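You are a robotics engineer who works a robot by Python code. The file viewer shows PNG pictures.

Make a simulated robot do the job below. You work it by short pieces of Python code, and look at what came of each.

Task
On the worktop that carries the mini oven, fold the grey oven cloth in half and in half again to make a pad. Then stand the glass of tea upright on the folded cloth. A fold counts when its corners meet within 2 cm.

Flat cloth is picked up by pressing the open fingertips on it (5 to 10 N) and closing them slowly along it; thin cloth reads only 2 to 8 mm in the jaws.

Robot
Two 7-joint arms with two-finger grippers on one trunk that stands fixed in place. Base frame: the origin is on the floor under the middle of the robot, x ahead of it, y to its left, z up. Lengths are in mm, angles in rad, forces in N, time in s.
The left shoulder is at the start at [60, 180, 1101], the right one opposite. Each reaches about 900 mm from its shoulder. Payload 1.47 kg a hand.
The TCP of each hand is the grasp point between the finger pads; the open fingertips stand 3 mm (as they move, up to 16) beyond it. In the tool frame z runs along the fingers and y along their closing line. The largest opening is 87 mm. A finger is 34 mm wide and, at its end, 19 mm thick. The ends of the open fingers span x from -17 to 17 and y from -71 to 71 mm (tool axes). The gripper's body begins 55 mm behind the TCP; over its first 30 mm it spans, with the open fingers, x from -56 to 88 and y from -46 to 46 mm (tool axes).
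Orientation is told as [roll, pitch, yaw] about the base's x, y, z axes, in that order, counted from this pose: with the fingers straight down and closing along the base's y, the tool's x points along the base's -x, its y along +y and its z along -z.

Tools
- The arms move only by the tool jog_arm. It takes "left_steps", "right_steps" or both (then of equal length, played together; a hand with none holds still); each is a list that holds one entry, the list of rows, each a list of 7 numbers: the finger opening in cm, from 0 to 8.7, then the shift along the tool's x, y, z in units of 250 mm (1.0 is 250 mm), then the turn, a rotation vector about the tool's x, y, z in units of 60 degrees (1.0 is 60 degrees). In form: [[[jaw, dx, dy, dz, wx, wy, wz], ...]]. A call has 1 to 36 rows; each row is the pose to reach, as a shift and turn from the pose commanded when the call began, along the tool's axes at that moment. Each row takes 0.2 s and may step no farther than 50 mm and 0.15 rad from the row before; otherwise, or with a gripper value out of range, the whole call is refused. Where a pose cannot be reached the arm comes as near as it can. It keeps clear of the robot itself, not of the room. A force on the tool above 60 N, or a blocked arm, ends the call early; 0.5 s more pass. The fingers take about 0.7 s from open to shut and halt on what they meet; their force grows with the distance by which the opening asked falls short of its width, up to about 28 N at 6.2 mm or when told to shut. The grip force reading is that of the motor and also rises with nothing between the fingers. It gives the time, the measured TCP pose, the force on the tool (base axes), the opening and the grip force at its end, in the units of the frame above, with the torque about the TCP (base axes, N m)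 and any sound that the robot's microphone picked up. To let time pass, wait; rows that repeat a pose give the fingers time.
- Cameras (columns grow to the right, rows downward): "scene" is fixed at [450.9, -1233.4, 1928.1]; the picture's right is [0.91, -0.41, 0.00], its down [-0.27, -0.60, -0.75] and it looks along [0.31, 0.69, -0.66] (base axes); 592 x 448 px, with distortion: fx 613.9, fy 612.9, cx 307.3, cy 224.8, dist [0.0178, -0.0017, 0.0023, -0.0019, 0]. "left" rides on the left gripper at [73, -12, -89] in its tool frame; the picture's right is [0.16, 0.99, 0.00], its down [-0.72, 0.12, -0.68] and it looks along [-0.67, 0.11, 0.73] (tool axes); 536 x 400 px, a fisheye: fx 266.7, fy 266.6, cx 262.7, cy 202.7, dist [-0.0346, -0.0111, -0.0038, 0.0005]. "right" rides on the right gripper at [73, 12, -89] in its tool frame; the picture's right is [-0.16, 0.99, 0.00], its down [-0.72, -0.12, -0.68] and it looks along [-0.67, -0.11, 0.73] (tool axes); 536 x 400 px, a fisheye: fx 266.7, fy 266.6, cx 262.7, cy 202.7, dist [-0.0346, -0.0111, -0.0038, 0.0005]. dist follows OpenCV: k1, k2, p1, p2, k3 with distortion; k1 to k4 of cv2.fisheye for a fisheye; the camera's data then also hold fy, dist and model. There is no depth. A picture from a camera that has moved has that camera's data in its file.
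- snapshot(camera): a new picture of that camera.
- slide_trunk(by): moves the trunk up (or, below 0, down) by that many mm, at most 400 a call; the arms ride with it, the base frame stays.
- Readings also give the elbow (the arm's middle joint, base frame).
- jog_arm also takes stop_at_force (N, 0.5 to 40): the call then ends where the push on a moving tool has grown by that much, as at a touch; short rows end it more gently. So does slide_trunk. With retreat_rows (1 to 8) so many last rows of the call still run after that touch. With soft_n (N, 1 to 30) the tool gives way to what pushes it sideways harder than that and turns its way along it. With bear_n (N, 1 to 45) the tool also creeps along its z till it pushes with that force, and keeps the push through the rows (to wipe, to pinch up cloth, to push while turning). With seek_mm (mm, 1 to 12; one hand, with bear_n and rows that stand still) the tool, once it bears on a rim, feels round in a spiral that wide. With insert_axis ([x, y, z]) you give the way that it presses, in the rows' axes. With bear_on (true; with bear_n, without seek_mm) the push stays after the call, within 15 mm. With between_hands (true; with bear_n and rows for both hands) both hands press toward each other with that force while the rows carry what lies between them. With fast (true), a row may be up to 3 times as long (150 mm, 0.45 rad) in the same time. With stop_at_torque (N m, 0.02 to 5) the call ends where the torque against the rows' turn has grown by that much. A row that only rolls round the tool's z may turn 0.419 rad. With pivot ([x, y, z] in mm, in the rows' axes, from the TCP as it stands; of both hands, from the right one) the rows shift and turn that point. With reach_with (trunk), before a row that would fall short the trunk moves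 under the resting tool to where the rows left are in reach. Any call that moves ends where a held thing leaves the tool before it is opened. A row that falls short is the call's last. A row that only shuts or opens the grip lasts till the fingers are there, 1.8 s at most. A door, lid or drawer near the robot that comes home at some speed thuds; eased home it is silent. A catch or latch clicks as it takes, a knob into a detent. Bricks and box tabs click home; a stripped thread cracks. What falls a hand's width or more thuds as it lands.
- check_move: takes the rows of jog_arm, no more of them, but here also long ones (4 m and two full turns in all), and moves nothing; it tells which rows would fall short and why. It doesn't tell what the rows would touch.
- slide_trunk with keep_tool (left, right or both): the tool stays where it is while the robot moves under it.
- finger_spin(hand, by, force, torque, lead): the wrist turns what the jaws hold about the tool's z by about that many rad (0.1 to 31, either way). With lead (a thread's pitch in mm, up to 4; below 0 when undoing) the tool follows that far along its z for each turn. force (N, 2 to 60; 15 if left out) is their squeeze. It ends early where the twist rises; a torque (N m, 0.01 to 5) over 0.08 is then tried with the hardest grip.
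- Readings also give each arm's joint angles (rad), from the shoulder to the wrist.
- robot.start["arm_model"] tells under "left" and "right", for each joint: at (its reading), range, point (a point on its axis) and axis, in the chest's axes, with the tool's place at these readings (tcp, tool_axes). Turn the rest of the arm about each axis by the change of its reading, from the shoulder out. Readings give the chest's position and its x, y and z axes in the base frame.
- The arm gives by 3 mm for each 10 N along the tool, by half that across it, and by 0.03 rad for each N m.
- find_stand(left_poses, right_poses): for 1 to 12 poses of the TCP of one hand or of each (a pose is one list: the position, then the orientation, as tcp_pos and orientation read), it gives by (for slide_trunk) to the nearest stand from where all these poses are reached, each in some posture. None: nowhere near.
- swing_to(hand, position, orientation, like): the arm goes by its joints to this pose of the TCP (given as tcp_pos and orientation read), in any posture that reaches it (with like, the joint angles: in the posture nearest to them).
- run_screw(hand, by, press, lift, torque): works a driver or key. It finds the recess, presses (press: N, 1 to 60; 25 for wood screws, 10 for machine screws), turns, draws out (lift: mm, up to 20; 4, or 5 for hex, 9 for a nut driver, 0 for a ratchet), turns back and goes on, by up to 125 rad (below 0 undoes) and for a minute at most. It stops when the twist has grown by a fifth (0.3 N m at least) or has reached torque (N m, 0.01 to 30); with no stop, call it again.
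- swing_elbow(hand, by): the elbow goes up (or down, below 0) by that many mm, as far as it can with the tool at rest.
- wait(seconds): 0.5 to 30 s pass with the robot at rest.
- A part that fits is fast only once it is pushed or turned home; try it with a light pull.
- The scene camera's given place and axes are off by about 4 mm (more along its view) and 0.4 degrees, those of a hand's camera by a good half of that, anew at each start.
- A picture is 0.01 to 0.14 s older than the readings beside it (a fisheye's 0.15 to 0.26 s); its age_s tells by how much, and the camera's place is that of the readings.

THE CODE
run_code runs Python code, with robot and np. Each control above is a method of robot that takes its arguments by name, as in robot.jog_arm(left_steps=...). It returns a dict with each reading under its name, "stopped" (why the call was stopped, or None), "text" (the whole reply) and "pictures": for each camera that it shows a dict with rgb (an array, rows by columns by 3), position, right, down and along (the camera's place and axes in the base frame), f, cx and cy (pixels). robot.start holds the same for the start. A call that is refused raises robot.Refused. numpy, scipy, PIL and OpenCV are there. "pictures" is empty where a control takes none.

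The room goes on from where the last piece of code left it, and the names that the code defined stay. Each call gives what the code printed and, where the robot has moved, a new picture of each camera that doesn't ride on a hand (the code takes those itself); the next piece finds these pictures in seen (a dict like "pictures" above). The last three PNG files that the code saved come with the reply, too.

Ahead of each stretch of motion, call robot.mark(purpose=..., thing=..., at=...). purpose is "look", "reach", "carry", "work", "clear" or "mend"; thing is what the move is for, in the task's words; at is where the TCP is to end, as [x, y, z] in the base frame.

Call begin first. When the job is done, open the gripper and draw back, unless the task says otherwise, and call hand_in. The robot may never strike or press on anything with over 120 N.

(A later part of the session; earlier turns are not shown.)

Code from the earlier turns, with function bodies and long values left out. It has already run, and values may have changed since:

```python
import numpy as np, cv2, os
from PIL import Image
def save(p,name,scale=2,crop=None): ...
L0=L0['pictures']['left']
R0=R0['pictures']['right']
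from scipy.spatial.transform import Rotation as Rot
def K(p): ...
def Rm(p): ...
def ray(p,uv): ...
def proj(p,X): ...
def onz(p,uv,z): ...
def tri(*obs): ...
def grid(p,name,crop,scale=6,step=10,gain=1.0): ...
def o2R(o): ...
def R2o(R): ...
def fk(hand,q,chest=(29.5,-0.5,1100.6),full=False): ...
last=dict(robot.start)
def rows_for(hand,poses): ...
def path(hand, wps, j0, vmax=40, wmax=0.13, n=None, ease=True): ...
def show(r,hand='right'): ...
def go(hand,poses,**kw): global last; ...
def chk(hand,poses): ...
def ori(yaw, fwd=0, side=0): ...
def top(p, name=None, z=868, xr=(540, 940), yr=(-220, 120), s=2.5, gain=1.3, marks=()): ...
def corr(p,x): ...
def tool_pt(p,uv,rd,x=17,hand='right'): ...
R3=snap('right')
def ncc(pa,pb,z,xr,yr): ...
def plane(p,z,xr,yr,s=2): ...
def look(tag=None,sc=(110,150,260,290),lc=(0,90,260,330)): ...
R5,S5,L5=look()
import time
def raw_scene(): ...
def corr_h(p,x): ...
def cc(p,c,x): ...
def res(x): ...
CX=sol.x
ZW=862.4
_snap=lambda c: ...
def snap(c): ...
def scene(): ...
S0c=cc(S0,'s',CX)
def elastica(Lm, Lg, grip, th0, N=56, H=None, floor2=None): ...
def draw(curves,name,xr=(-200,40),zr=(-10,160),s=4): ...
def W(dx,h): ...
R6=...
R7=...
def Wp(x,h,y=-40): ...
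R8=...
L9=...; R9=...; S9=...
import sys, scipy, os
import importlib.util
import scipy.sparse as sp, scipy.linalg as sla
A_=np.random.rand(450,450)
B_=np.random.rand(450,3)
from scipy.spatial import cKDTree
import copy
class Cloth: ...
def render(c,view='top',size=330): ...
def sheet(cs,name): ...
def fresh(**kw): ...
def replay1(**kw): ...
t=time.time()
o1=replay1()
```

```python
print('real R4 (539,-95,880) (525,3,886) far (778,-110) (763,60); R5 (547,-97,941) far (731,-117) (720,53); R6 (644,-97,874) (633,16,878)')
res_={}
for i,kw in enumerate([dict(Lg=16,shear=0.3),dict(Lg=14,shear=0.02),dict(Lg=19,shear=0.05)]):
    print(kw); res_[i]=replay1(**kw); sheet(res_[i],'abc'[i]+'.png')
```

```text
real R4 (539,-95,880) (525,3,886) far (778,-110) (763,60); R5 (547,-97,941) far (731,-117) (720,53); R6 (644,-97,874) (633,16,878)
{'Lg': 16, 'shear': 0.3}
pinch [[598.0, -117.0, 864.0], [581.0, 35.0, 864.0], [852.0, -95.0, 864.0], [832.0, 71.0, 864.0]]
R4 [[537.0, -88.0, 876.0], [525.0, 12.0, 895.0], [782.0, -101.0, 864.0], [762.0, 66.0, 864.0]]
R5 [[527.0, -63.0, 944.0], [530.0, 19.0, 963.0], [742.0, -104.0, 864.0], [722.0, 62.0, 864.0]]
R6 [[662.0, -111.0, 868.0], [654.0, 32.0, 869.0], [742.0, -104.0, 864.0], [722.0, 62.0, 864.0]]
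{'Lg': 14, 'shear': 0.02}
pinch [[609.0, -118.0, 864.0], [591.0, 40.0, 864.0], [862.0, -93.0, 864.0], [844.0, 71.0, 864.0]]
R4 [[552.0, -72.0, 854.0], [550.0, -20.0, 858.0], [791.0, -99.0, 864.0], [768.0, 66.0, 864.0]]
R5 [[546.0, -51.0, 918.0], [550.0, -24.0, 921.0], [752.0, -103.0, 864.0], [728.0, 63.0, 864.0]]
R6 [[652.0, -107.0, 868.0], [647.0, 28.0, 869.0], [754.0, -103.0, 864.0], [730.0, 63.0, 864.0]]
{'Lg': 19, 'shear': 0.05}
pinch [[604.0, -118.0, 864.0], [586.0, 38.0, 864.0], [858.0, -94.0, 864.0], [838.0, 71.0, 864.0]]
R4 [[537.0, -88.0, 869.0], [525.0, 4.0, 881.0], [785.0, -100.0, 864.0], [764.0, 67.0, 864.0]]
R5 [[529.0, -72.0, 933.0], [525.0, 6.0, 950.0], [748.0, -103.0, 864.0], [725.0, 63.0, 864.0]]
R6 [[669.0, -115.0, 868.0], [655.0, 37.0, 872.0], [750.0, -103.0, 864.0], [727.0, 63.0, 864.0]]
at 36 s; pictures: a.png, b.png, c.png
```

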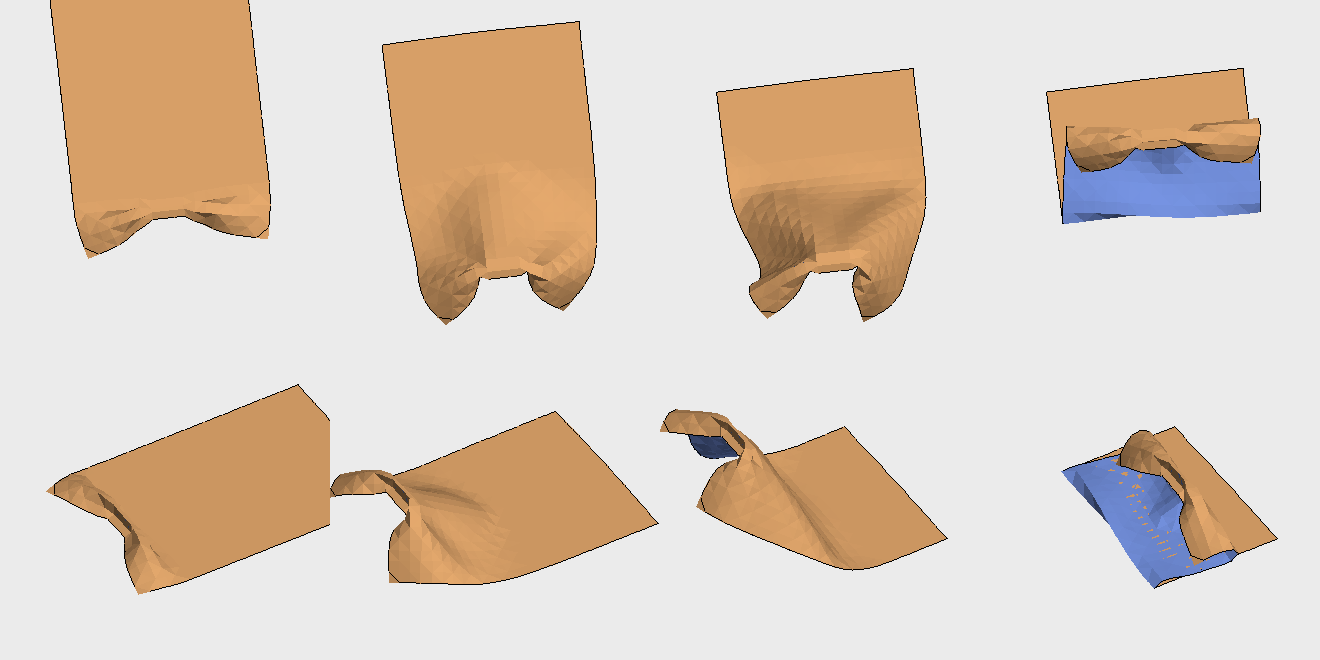

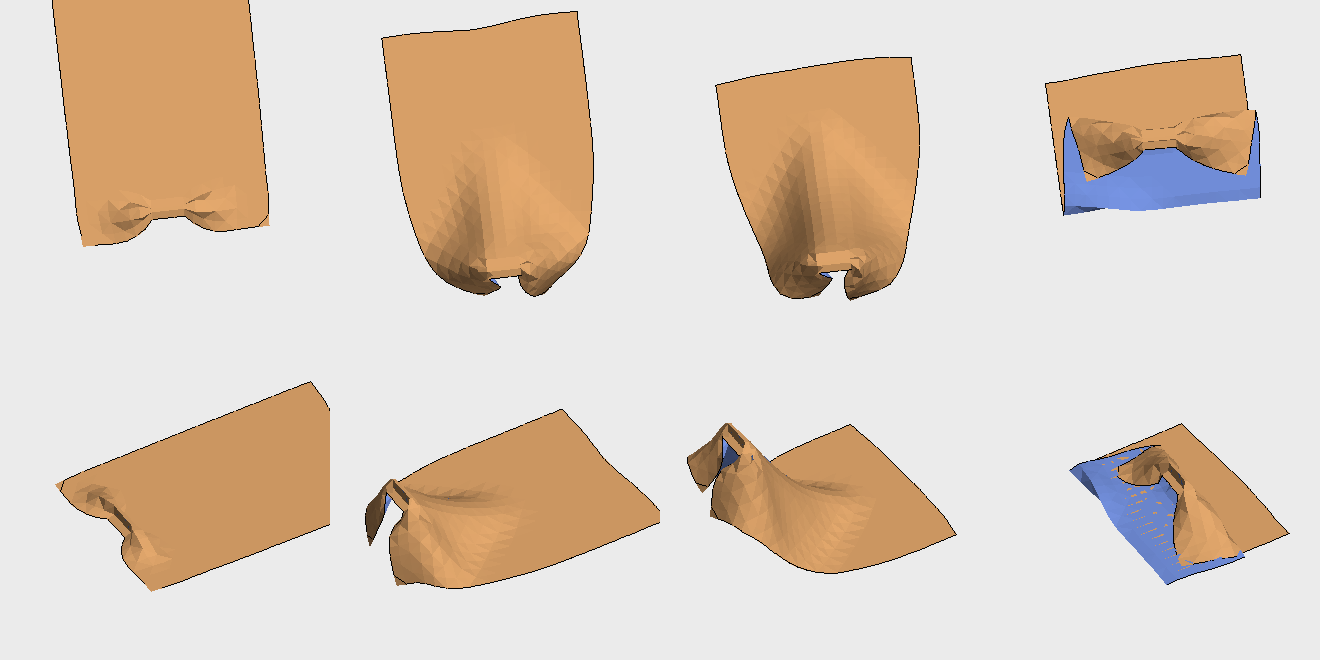

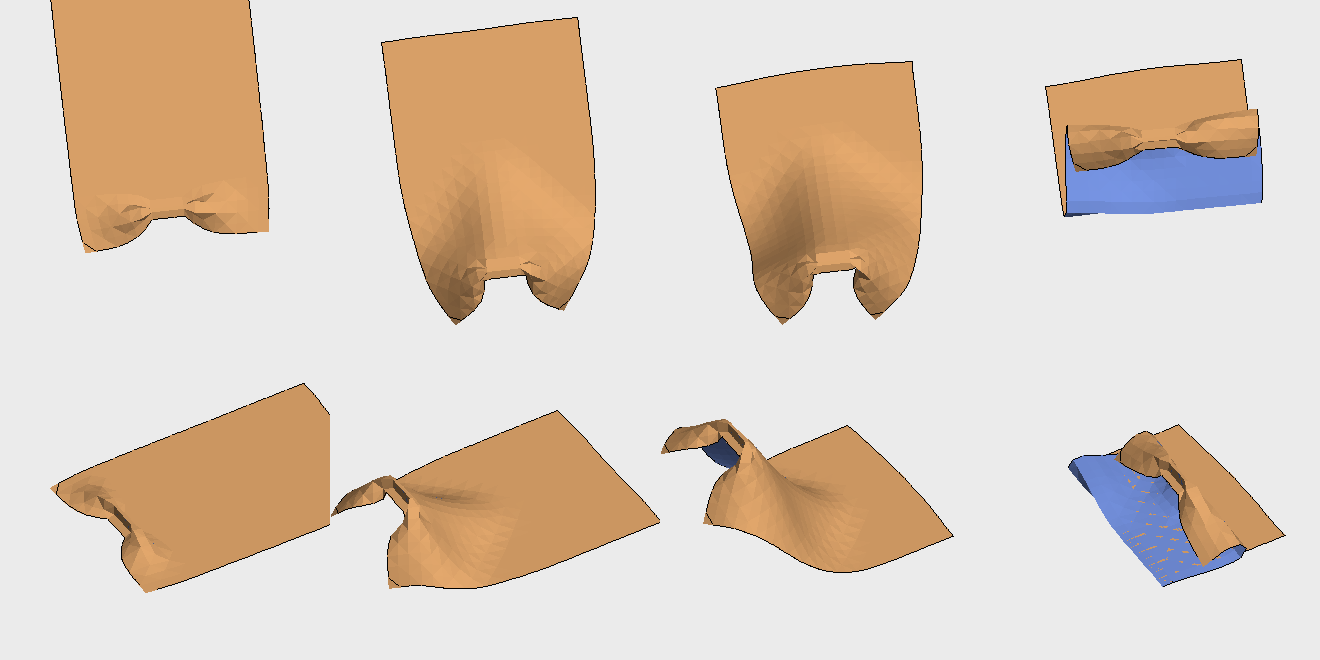

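```python
def replay2(c):
    c=copy.deepcopy(c); out=[]
    c.move([((665,-37,963),ori(94)),((622,-39,1038),ori(92)),((588,-41,1100),ori(90))]); c.rest(.6); out.append(copy.deepcopy(c)); print('R7',c.corners().tolist())
    c.move([((628,-40,1086),ori(90,3)),((661,-40,1062),ori(90,6)),((696,-40,1028),ori(90,10)),((721.5,-40,992),ori(90,12))]); c.rest(.3); out.append(copy.deepcopy(c)); print('R8',c.corners().tolist())
    c.move([(W(100,112),ori(86,5)),(W(80,98),ori(83,-2)),(W(62,77),ori(81,-8)),(W(47,53.5),ori(81,-12))]); c.rest(.3); out.append(copy.deepcopy(c)); print('R9',c.corners().tolist())
    return out
t=time.time()
oA=replay1(Lg=10.5,shear=1,dt=0.0005,damp=8); oA2=replay2(oA[-1]); sheet(oA,'a.png'); sheet(oA2,'b.png'); print(time.time()-t)
oB2=replay2(o1[-1]); sheet(oB2,'c.png')
```

```text
pinch [[608.0, -119.0, 864.0], [599.0, 44.0, 864.0], [848.0, -95.0, 864.0], [829.0, 71.0, 864.0]]
R4 [[563.0, -122.0, 901.0], [549.0, 37.0, 905.0], [781.0, -99.0, 864.0], [760.0, 68.0, 864.0]]
R5 [[570.0, -122.0, 961.0], [554.0, 37.0, 967.0], [737.0, -100.0, 864.0], [715.0, 64.0, 864.0]]
R6 [[676.0, -117.0, 875.0], [664.0, 43.0, 882.0], [729.0, -98.0, 864.0], [713.0, 50.0, 864.0]]
R7 [[571.0, -122.0, 1070.0], [573.0, 38.0, 1073.0], [559.0, -65.0, 882.0], [597.0, -8.0, 882.0]]
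R8 [[704.0, -118.0, 958.0], [711.0, 39.0, 965.0], [660.0, -82.0, 864.0], [660.0, -34.0, 864.0]]
R9 [[611.0, -108.0, 907.0], [641.0, 37.0, 892.0], [649.0, -72.0, 864.0], [673.0, -33.0, 864.0]]
57.415173053741455
R7 [[568.0, -96.0, 1040.0], [559.0, 3.0, 1048.0], [602.0, -77.0, 864.0], [568.0, -7.0, 864.0]]
R8 [[712.0, -103.0, 933.0], [691.0, 0.0, 938.0], [656.0, -77.0, 864.0], [616.0, -36.0, 864.0]]
R9 [[614.0, -65.0, 868.0], [635.0, 26.0, 879.0], [657.0, -78.0, 864.0], [637.0, -19.0, 864.0]]
at 36 s; pictures: a.png, b.png, c.png
```

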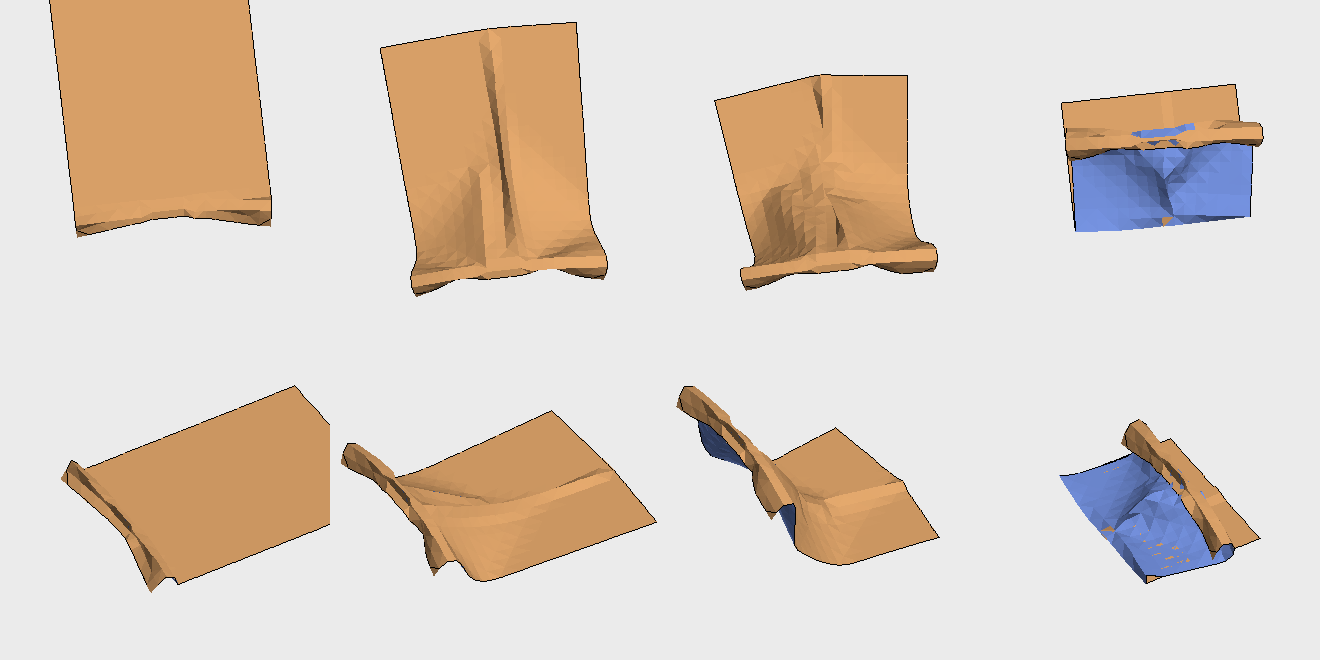

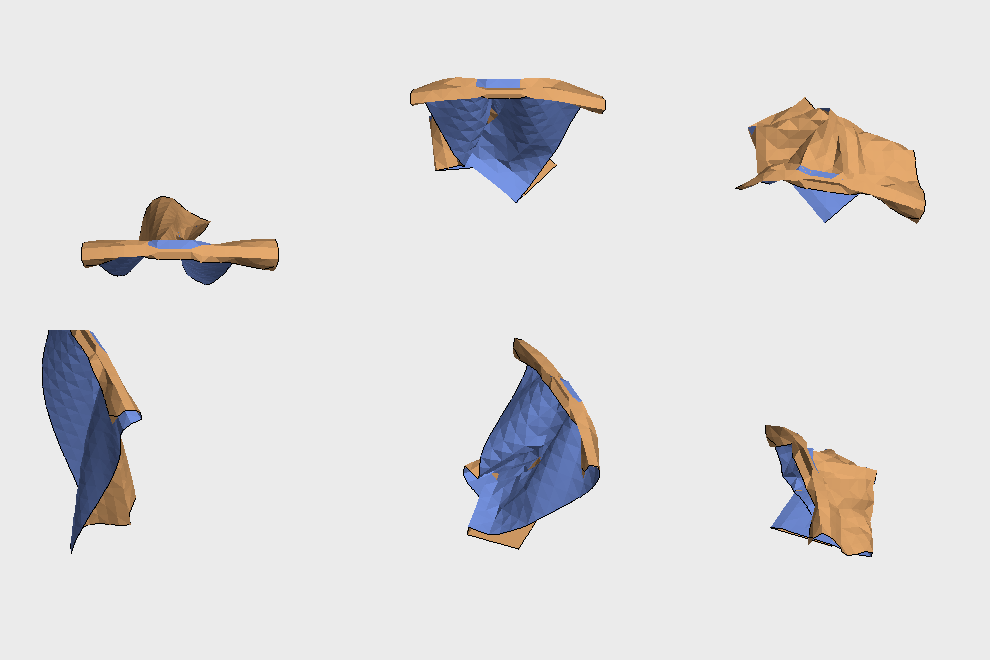

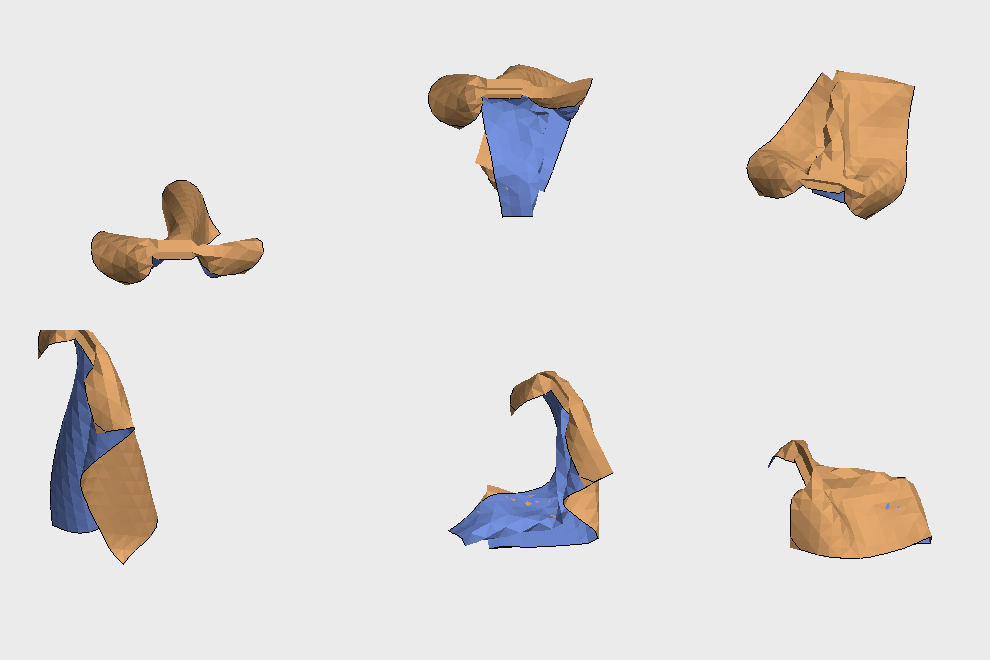

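```python
wp=[(W(40,80),ori(81,-10),0),(W(50,114),ori(81,-5),0)]
ps=path('right',wp,0,vmax=13,wmax=0.06); print(len(ps)); c=chk('right',ps)
robot.mark(purpose='mend',thing='grey oven cloth',at=wp[-1][0].tolist())
if 'every row' in c['text']:
    r=go('right',ps)
    R10,S10,L10=look(sc=(125,150,255,280))
```

```text
7
every row is in reach
stopped None t 37.8 pos [650.1, -33.3, 988.0] ori [0.085, 0.015, 1.412] F [0.8, -0.3, -0.6] T [0.03, 0.0, 0.04] gap 0.1 grip 21.0 q [-0.18, 0.993, 0.166, 1.14, -0.475, 1.25, -0.909] elbow [378.7, -176.6, 1280.4] chest [28.8, -0.6, 1100.6]
at 39 s; pictures: scene, a.png, b.png, c.png
```

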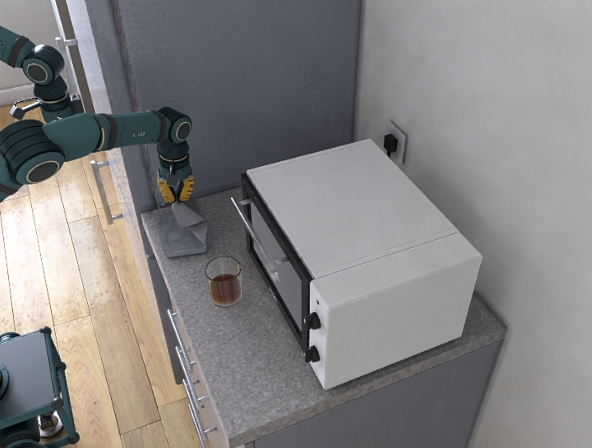

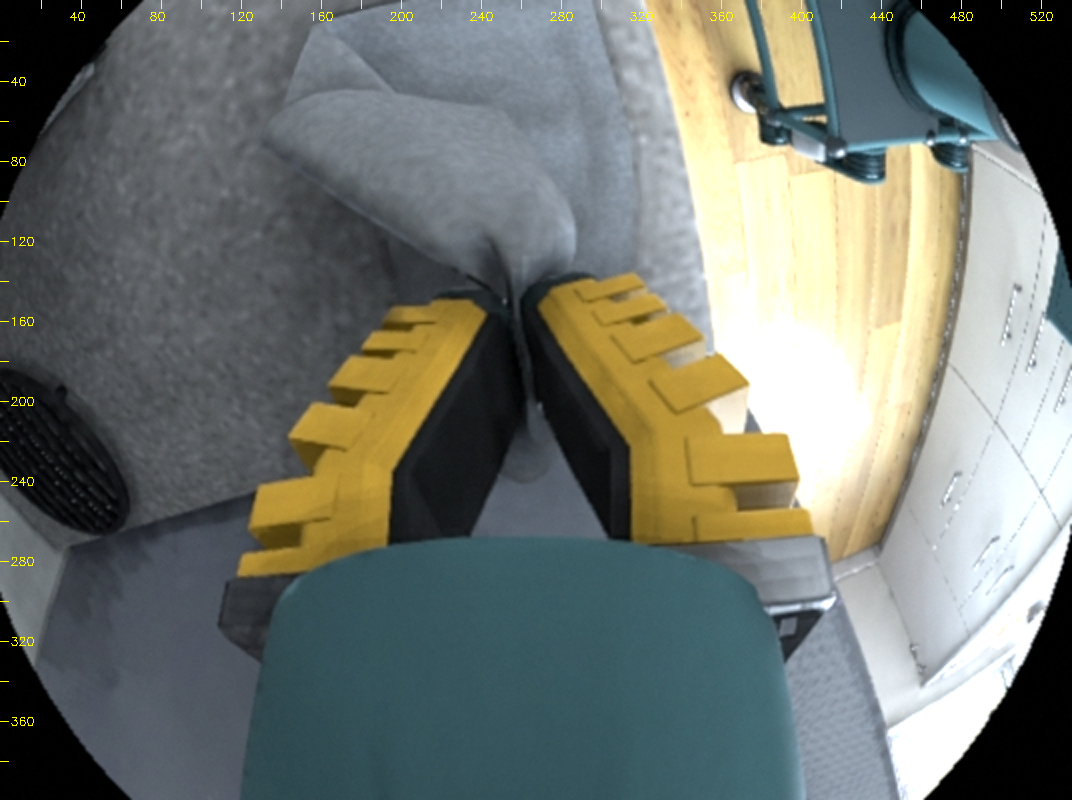

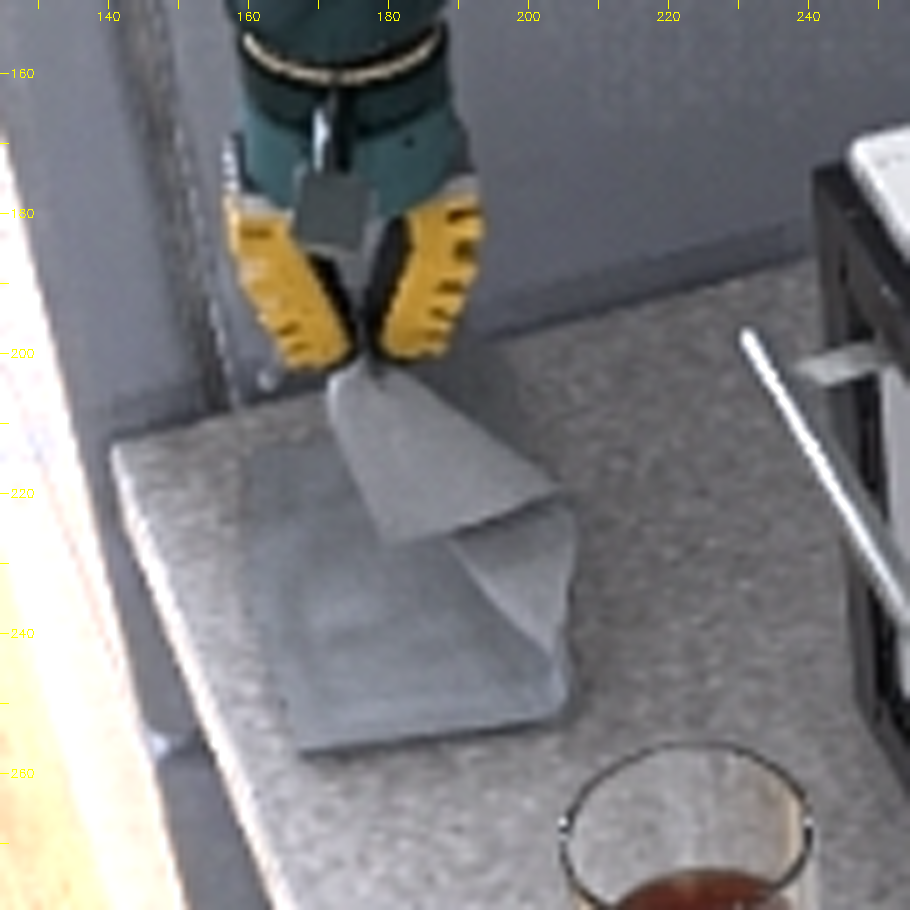

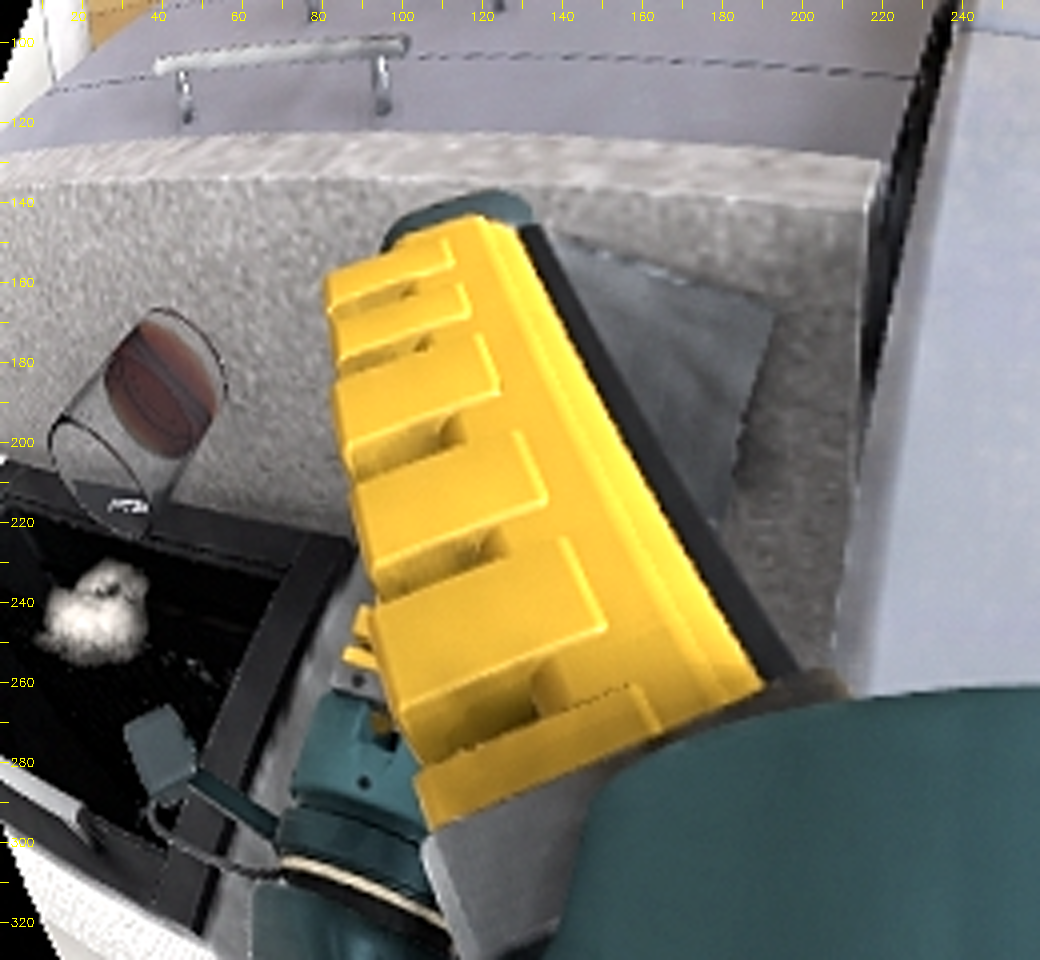

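```python
print('vertex',tri((R10,(160,14)),(S10,(204,244))))
print('back',tri((R10,(142,52)),(S10,(207,226))))
print('nose',tri((R10,(134,68)),(S10,(205,219.5))))
print('corner',tri((R10,(250,55)),(S10,(179,227))))
print('ridge',tri((R10,(197,45)),(S10,(191,229))))
grid(R10,'a.png',(110,0,330,170),5,10,gain=1.7)
ims=np.mean([scene()['rgb'].astype(float) for _ in range(6)],0); Sx=dict(S10); Sx['rgb']=ims.astype(np.uint8)
grid(Sx,'b.png',(155,190,220,262),14,10,gain=1.7)
```

```text
vertex (array([ 682.2, -125.7,  889.1]), [np.float64(2.0), np.float64(2.0)])
back (array([ 696.8, -104.4,  923.2]), [np.float64(1.8), np.float64(1.8)])
nose (array([696.8, -98.3, 940.6]), [np.float64(0.4), np.float64(0.4)])
corner (array([636.8, -74.8, 919.6]), [np.float64(1.0), np.float64(1.0)])
ridge (array([662.5, -92.7, 918.7]), [np.float64(1.7), np.float64(1.7)])
at 39 s; pictures: a.png, b.png
```

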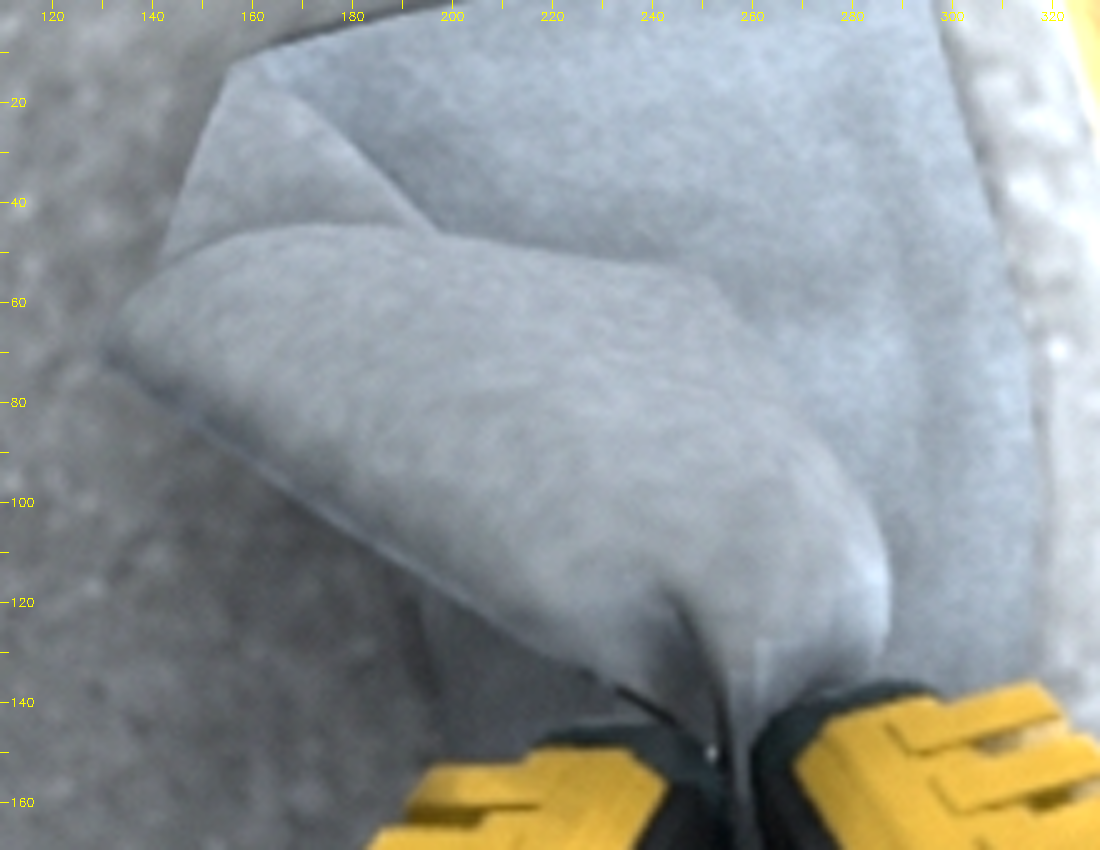

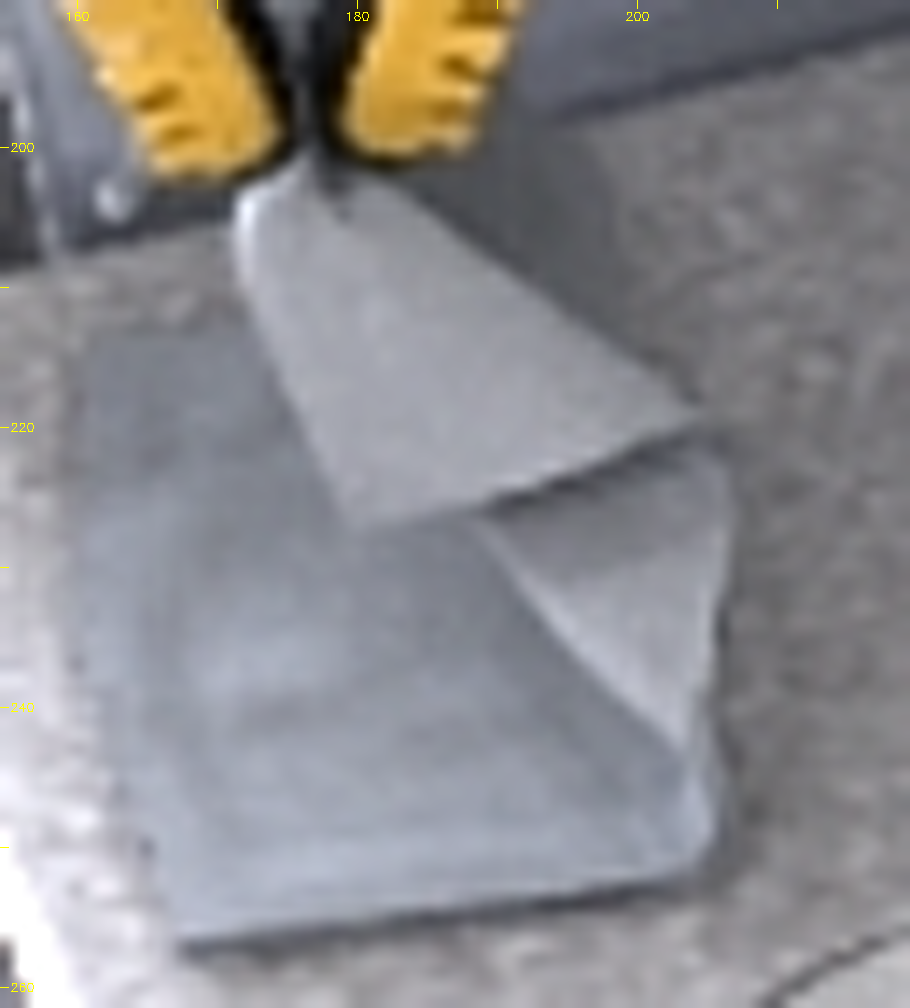

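```python
wp=[(W(85,101),ori(58,-2,-15),0)]
ps=path('right',wp,0,vmax=13,wmax=0.08); print(len(ps)); c=chk('right',ps)
robot.mark(purpose='mend',thing='grey oven cloth',at=wp[-1][0].tolist())
if 'every row' in c['text']:
    r=go('right',ps)
    R11,S11,L11=look(sc=(125,150,255,280))
```

```text
9
every row is in reach
stopped None t 40.8 pos [684.7, -38.5, 974.9] ori [-0.116, 0.247, 1.0] F [-1.0, -0.1, -0.2] T [0.03, 0.02, 0.0] gap 0.1 grip 19.5 q [-0.323, 1.152, -0.033, 0.901, -0.555, 1.368, -0.508] elbow [388.5, -114.9, 1245.4] chest [29.1, -0.5, 1100.6]
at 41 s; pictures: scene, a.png, b.png, c.png
```

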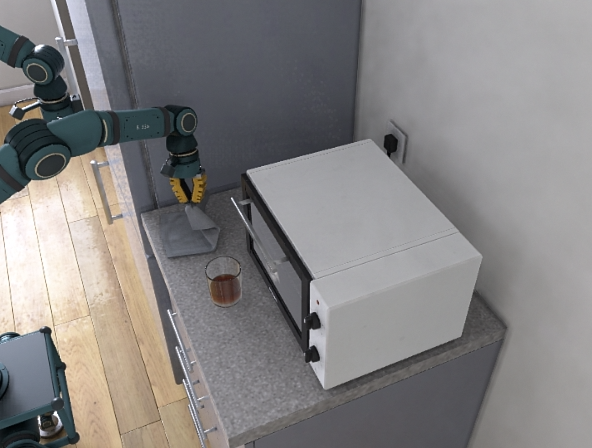

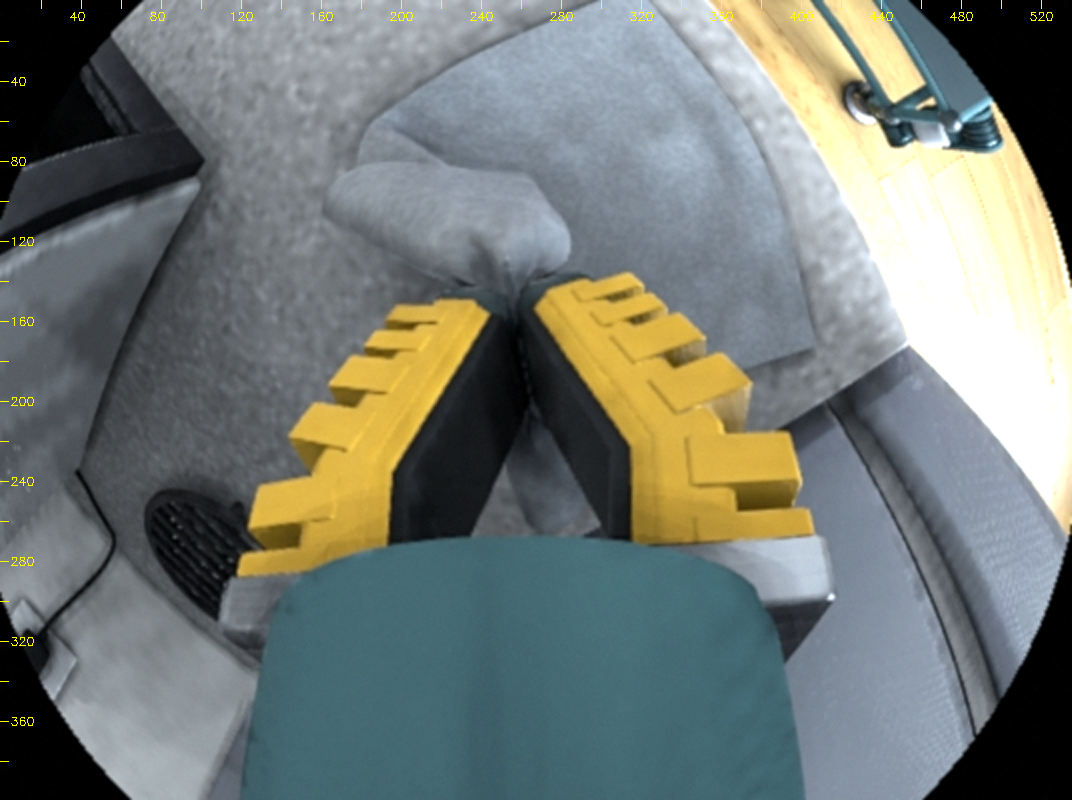

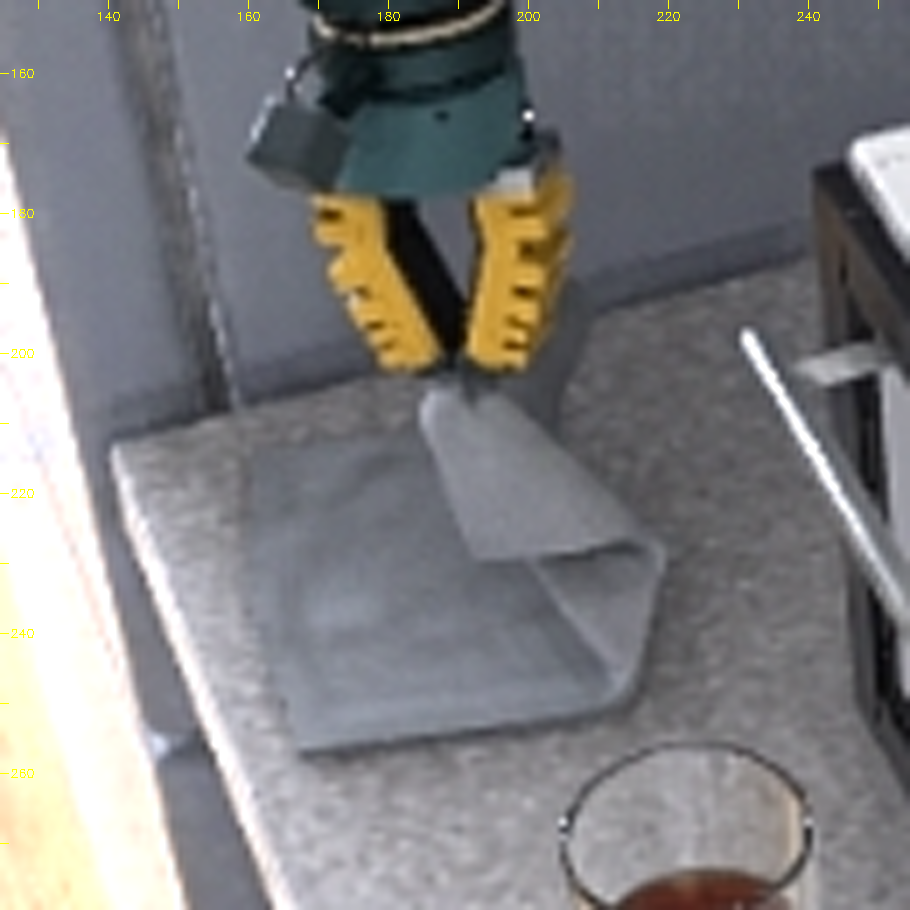

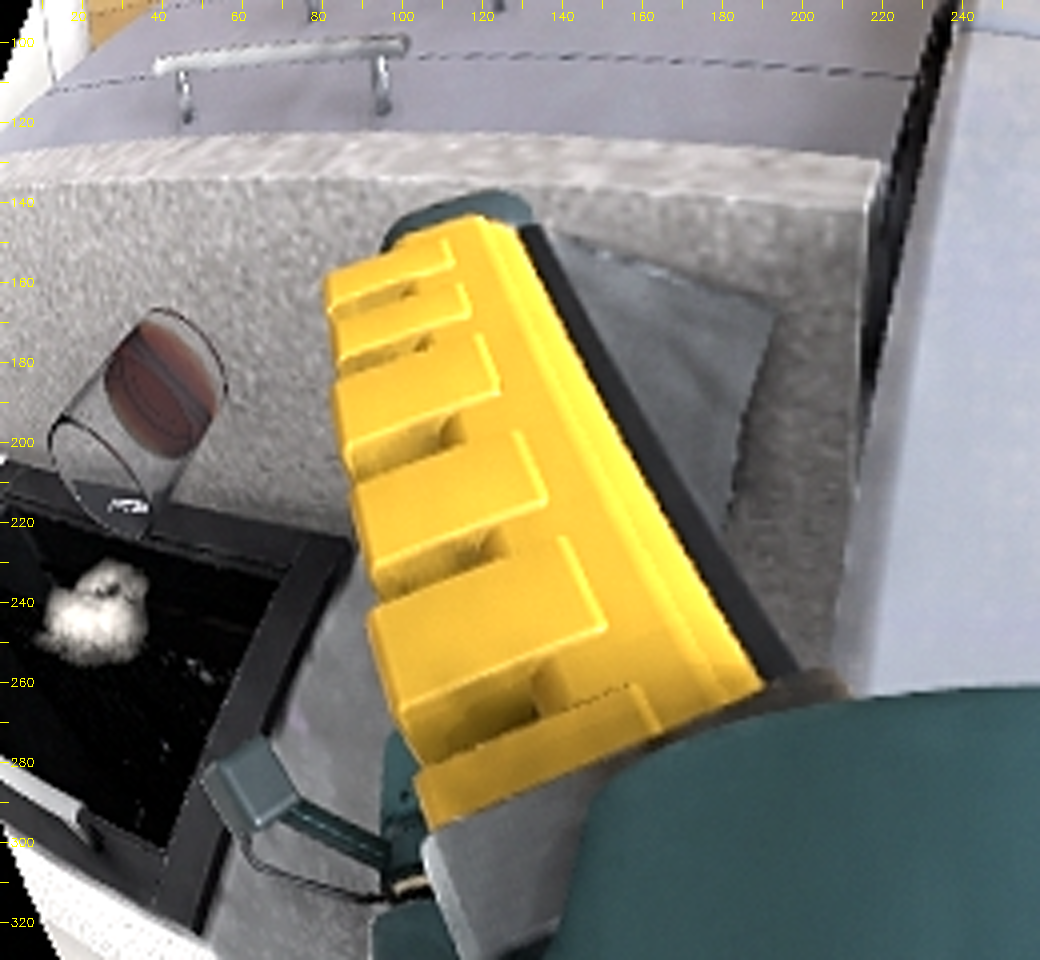

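```python
L0c=cc(L0,'l',CX); R0c=cc(R0,'r',CX)
print('fridge seam corner',tri((L0c,(241,97)),(R0c,(447,96))), tri((L0c,(241,97)),(R0c,(447,96)),(S0c,(148,256))))
print('fridge bottom corner',tri((L0c,(253,49)),(R0c,(361,44))))
def onplane(p,uv,ax,val):
    o,v_=ray(p,uv); return (o+v_*(val-o[ax])/v_[ax]).round(1)
print('fridge side/worktop', [onplane(R11,uv,0,560) for uv in [(453,171),(500,225),(530,262)]])
print('oven bottom corner',tri((R11,(101,80)),(L0c,(87,224))), onz(R11,(101,80),875))
print('oven top corner',tri((S0c,(241,173)),(L0c,(50,324))))
print('handle post',tri((S0c,(240,203)),(L0c,(20,293))), 'handle end', onplane(S0c,(231,197),0,735))
print('glass', CX[19:].reshape(-1,3)[2], tri((L0c,(44,181)),(R0c,(289,209))))
P,Rr,pts_=fk('right',last['right_joint angles'],full=True); print(P,pts_.round())
im=cv2.resize(S11['rgb'][60:260,0:260],None,fx=4,fy=4,interpolation=cv2.INTER_CUBIC).copy()
a_,b_=pts_[4],pts_[5]; d_=(b_-a_)/np.linalg.norm(b_-a_); n_=np.cross(d_,b_-S11['position']); n_/=np.linalg.norm(n_)
for f in np.linspace(0,1,6):
    for rr in (-50,-40,-30,0,30,40,50):
        q=proj(S11,a_+(b_-a_)*f+rr*n_)[0]; cv2.circle(im,(int((q[0]+.5)*4),int((q[1]-60+.5)*4)),2,(255,0,0) if abs(rr)!=40 else (255,255,0),-1)
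Image.fromarray(im).save('a.png')
grid(R11,'b.png',(200,110,330,270),6,10,gain=2.2)
grid(R10,'c.png',(200,110,330,270),6,10,gain=2.2)
```

```text
fridge seam corner (array([562.6, 111. , 685.6]), [np.float64(2.1), np.float64(2.1)]) (array([563.3, 111.2, 684.2]), [np.float64(2.2), np.float64(2.1), np.float64(0.6)])
fridge bottom corner (array([565.2, 113.4,  50.6]), [np.float64(1.2), np.float64(1.2)])
fridge side/worktop [array([560. , 113. , 827.6]), array([560. , 118.2, 929.2]), array([560. , 110.5, 986. ])]
oven bottom corner (array([ 773.4, -184. ,  883.6]), [np.float64(0.3), np.float64(0.3)]) [ 779.1224 -189.47    875.    ]
oven top corner (array([ 774.8, -178.8, 1116.5]), [np.float64(2.8), np.float64(2.8)])
handle post (array([ 744.1, -252.9, 1095.1]), [np.float64(1.7), np.float64(1.7)]) handle end [ 735.  -216.9 1086.1]
glass [ 678.9651 -287.8069  951.8528] (array([ 679.9, -286.7,  867.1]), [np.float64(1.2), np.float64(1.2)])
[684.6558 -38.5974 976.0505] [[  60. -123.  945.]
 [  60. -180. 1101.]
 [ 154. -166. 1153.]
 [ 390. -117. 1245.]
 [ 497.  -79. 1241.]
 [ 691.   12. 1162.]
 [ 689.   -6. 1094.]]
at 41 s; pictures: a.png, b.png, c.png
```

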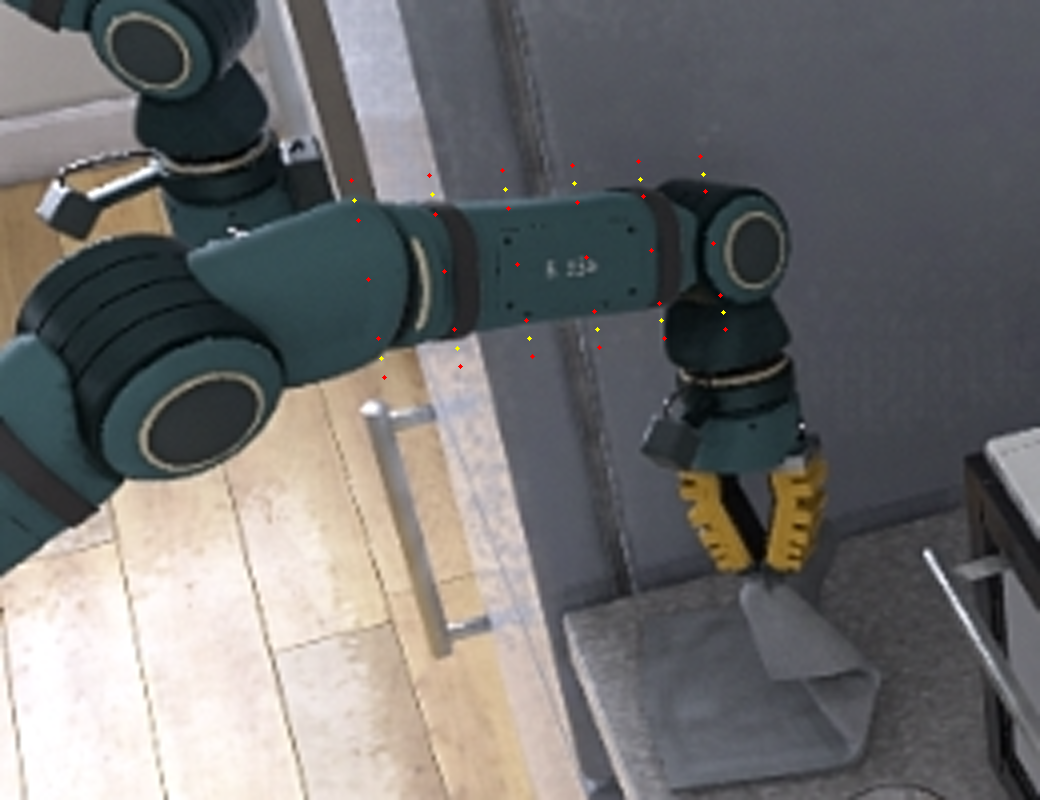

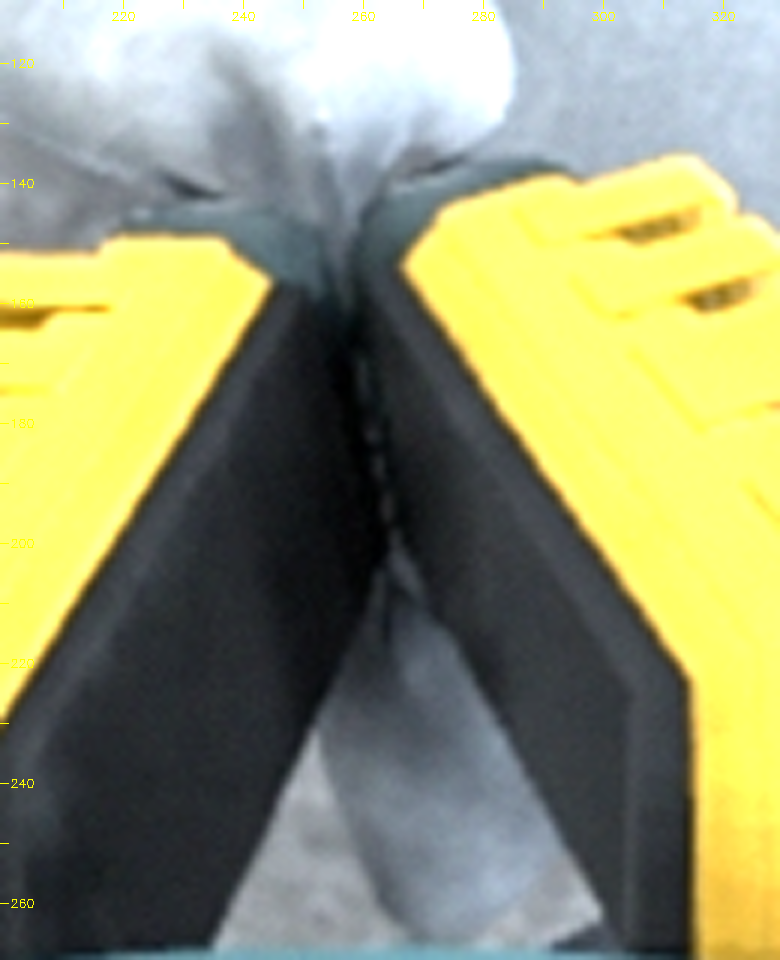

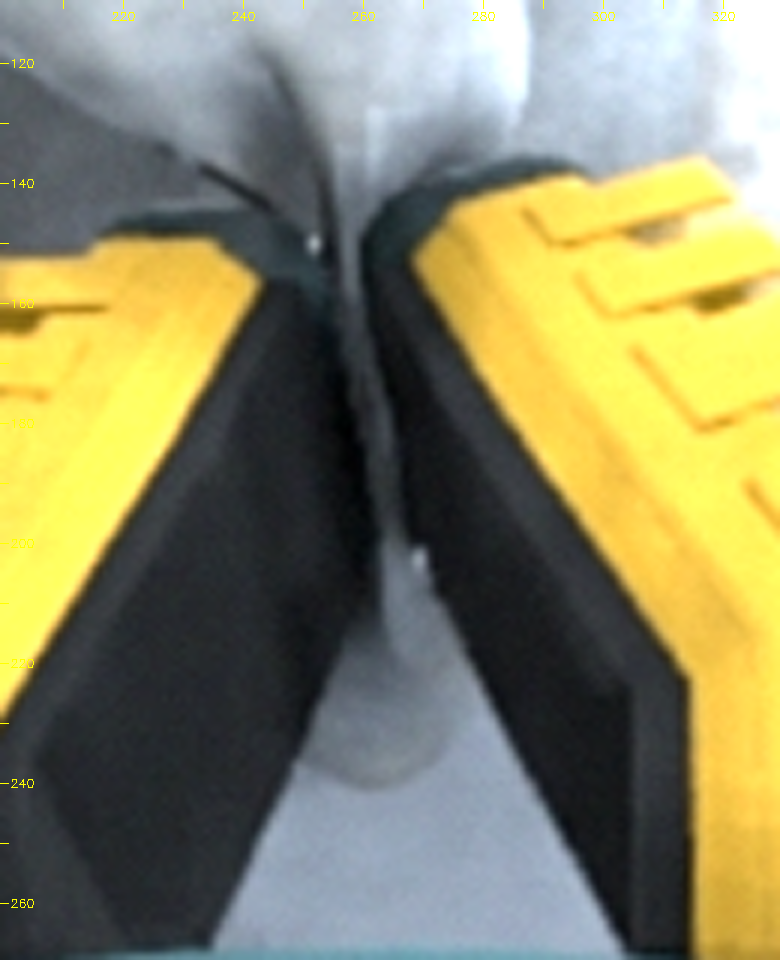

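```python
ims=[]
Rn=dict(R11); Rn['rgb']=np.mean([snap('right')['rgb'].astype(float) for _ in range(5)],0).astype(np.uint8)
for p in (R3,R5,R6,R7,R8,R9,R10,Rn):
    im=(255*(p['rgb'][115:235,232:292]/255.)**0.55).astype(np.uint8); ims.append(cv2.resize(im,None,fx=5,fy=5,interpolation=cv2.INTER_CUBIC))
Image.fromarray(np.vstack([np.hstack(ims[:4]),np.hstack(ims[4:])])).save('a.png')
```

```text
at 41 s; pictures: a.png
```

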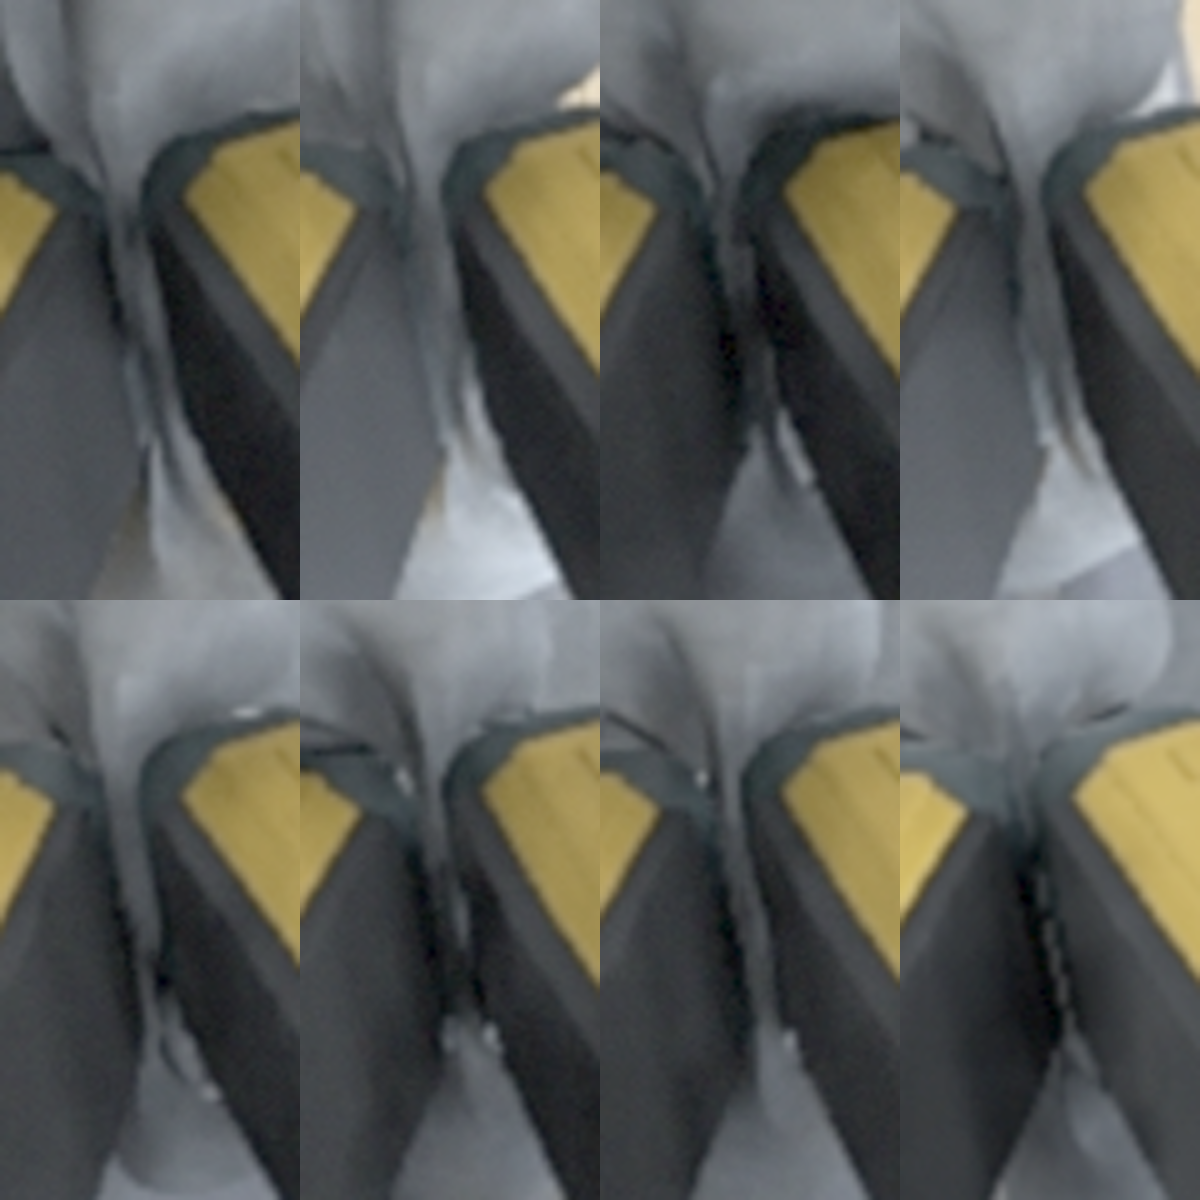

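```python
wp=[(W(104,89),ori(68,1,-9),0),(W(99,77),ori(76,-1,-4),0),(W(78,64),ori(81,-5),0),(W(60,48),ori(81,-9),0),(W(51,28),ori(81,-8),0),(W(48,11),ori(81,-4),0)]
ps=path('right',wp,0,vmax=18,wmax=0.12); print(len(ps)); c=chk('right',ps)
robot.mark(purpose='work',thing='grey oven cloth',at=wp[-1][0].tolist())
if 'every row' in c['text']:
    r=go('right',ps)
    R12,S12,L12=look(sc=(135,170,245,275))
```

```text
12
every row is in reach
stopped None t 44.2 pos [647.8, -33.2, 886.4] ori [0.075, 0.013, 1.418] F [0.4, 0.2, 2.1] T [-0.01, -0.01, -0.03] gap 0.1 grip 18.6 q [-0.129, 1.119, 0.154, 1.194, -0.538, 1.061, -0.876] elbow [399.3, -176.8, 1233.7] chest [29.0, -0.6, 1100.4]
at 44 s; pictures: scene, a.png, b.png, c.png
```

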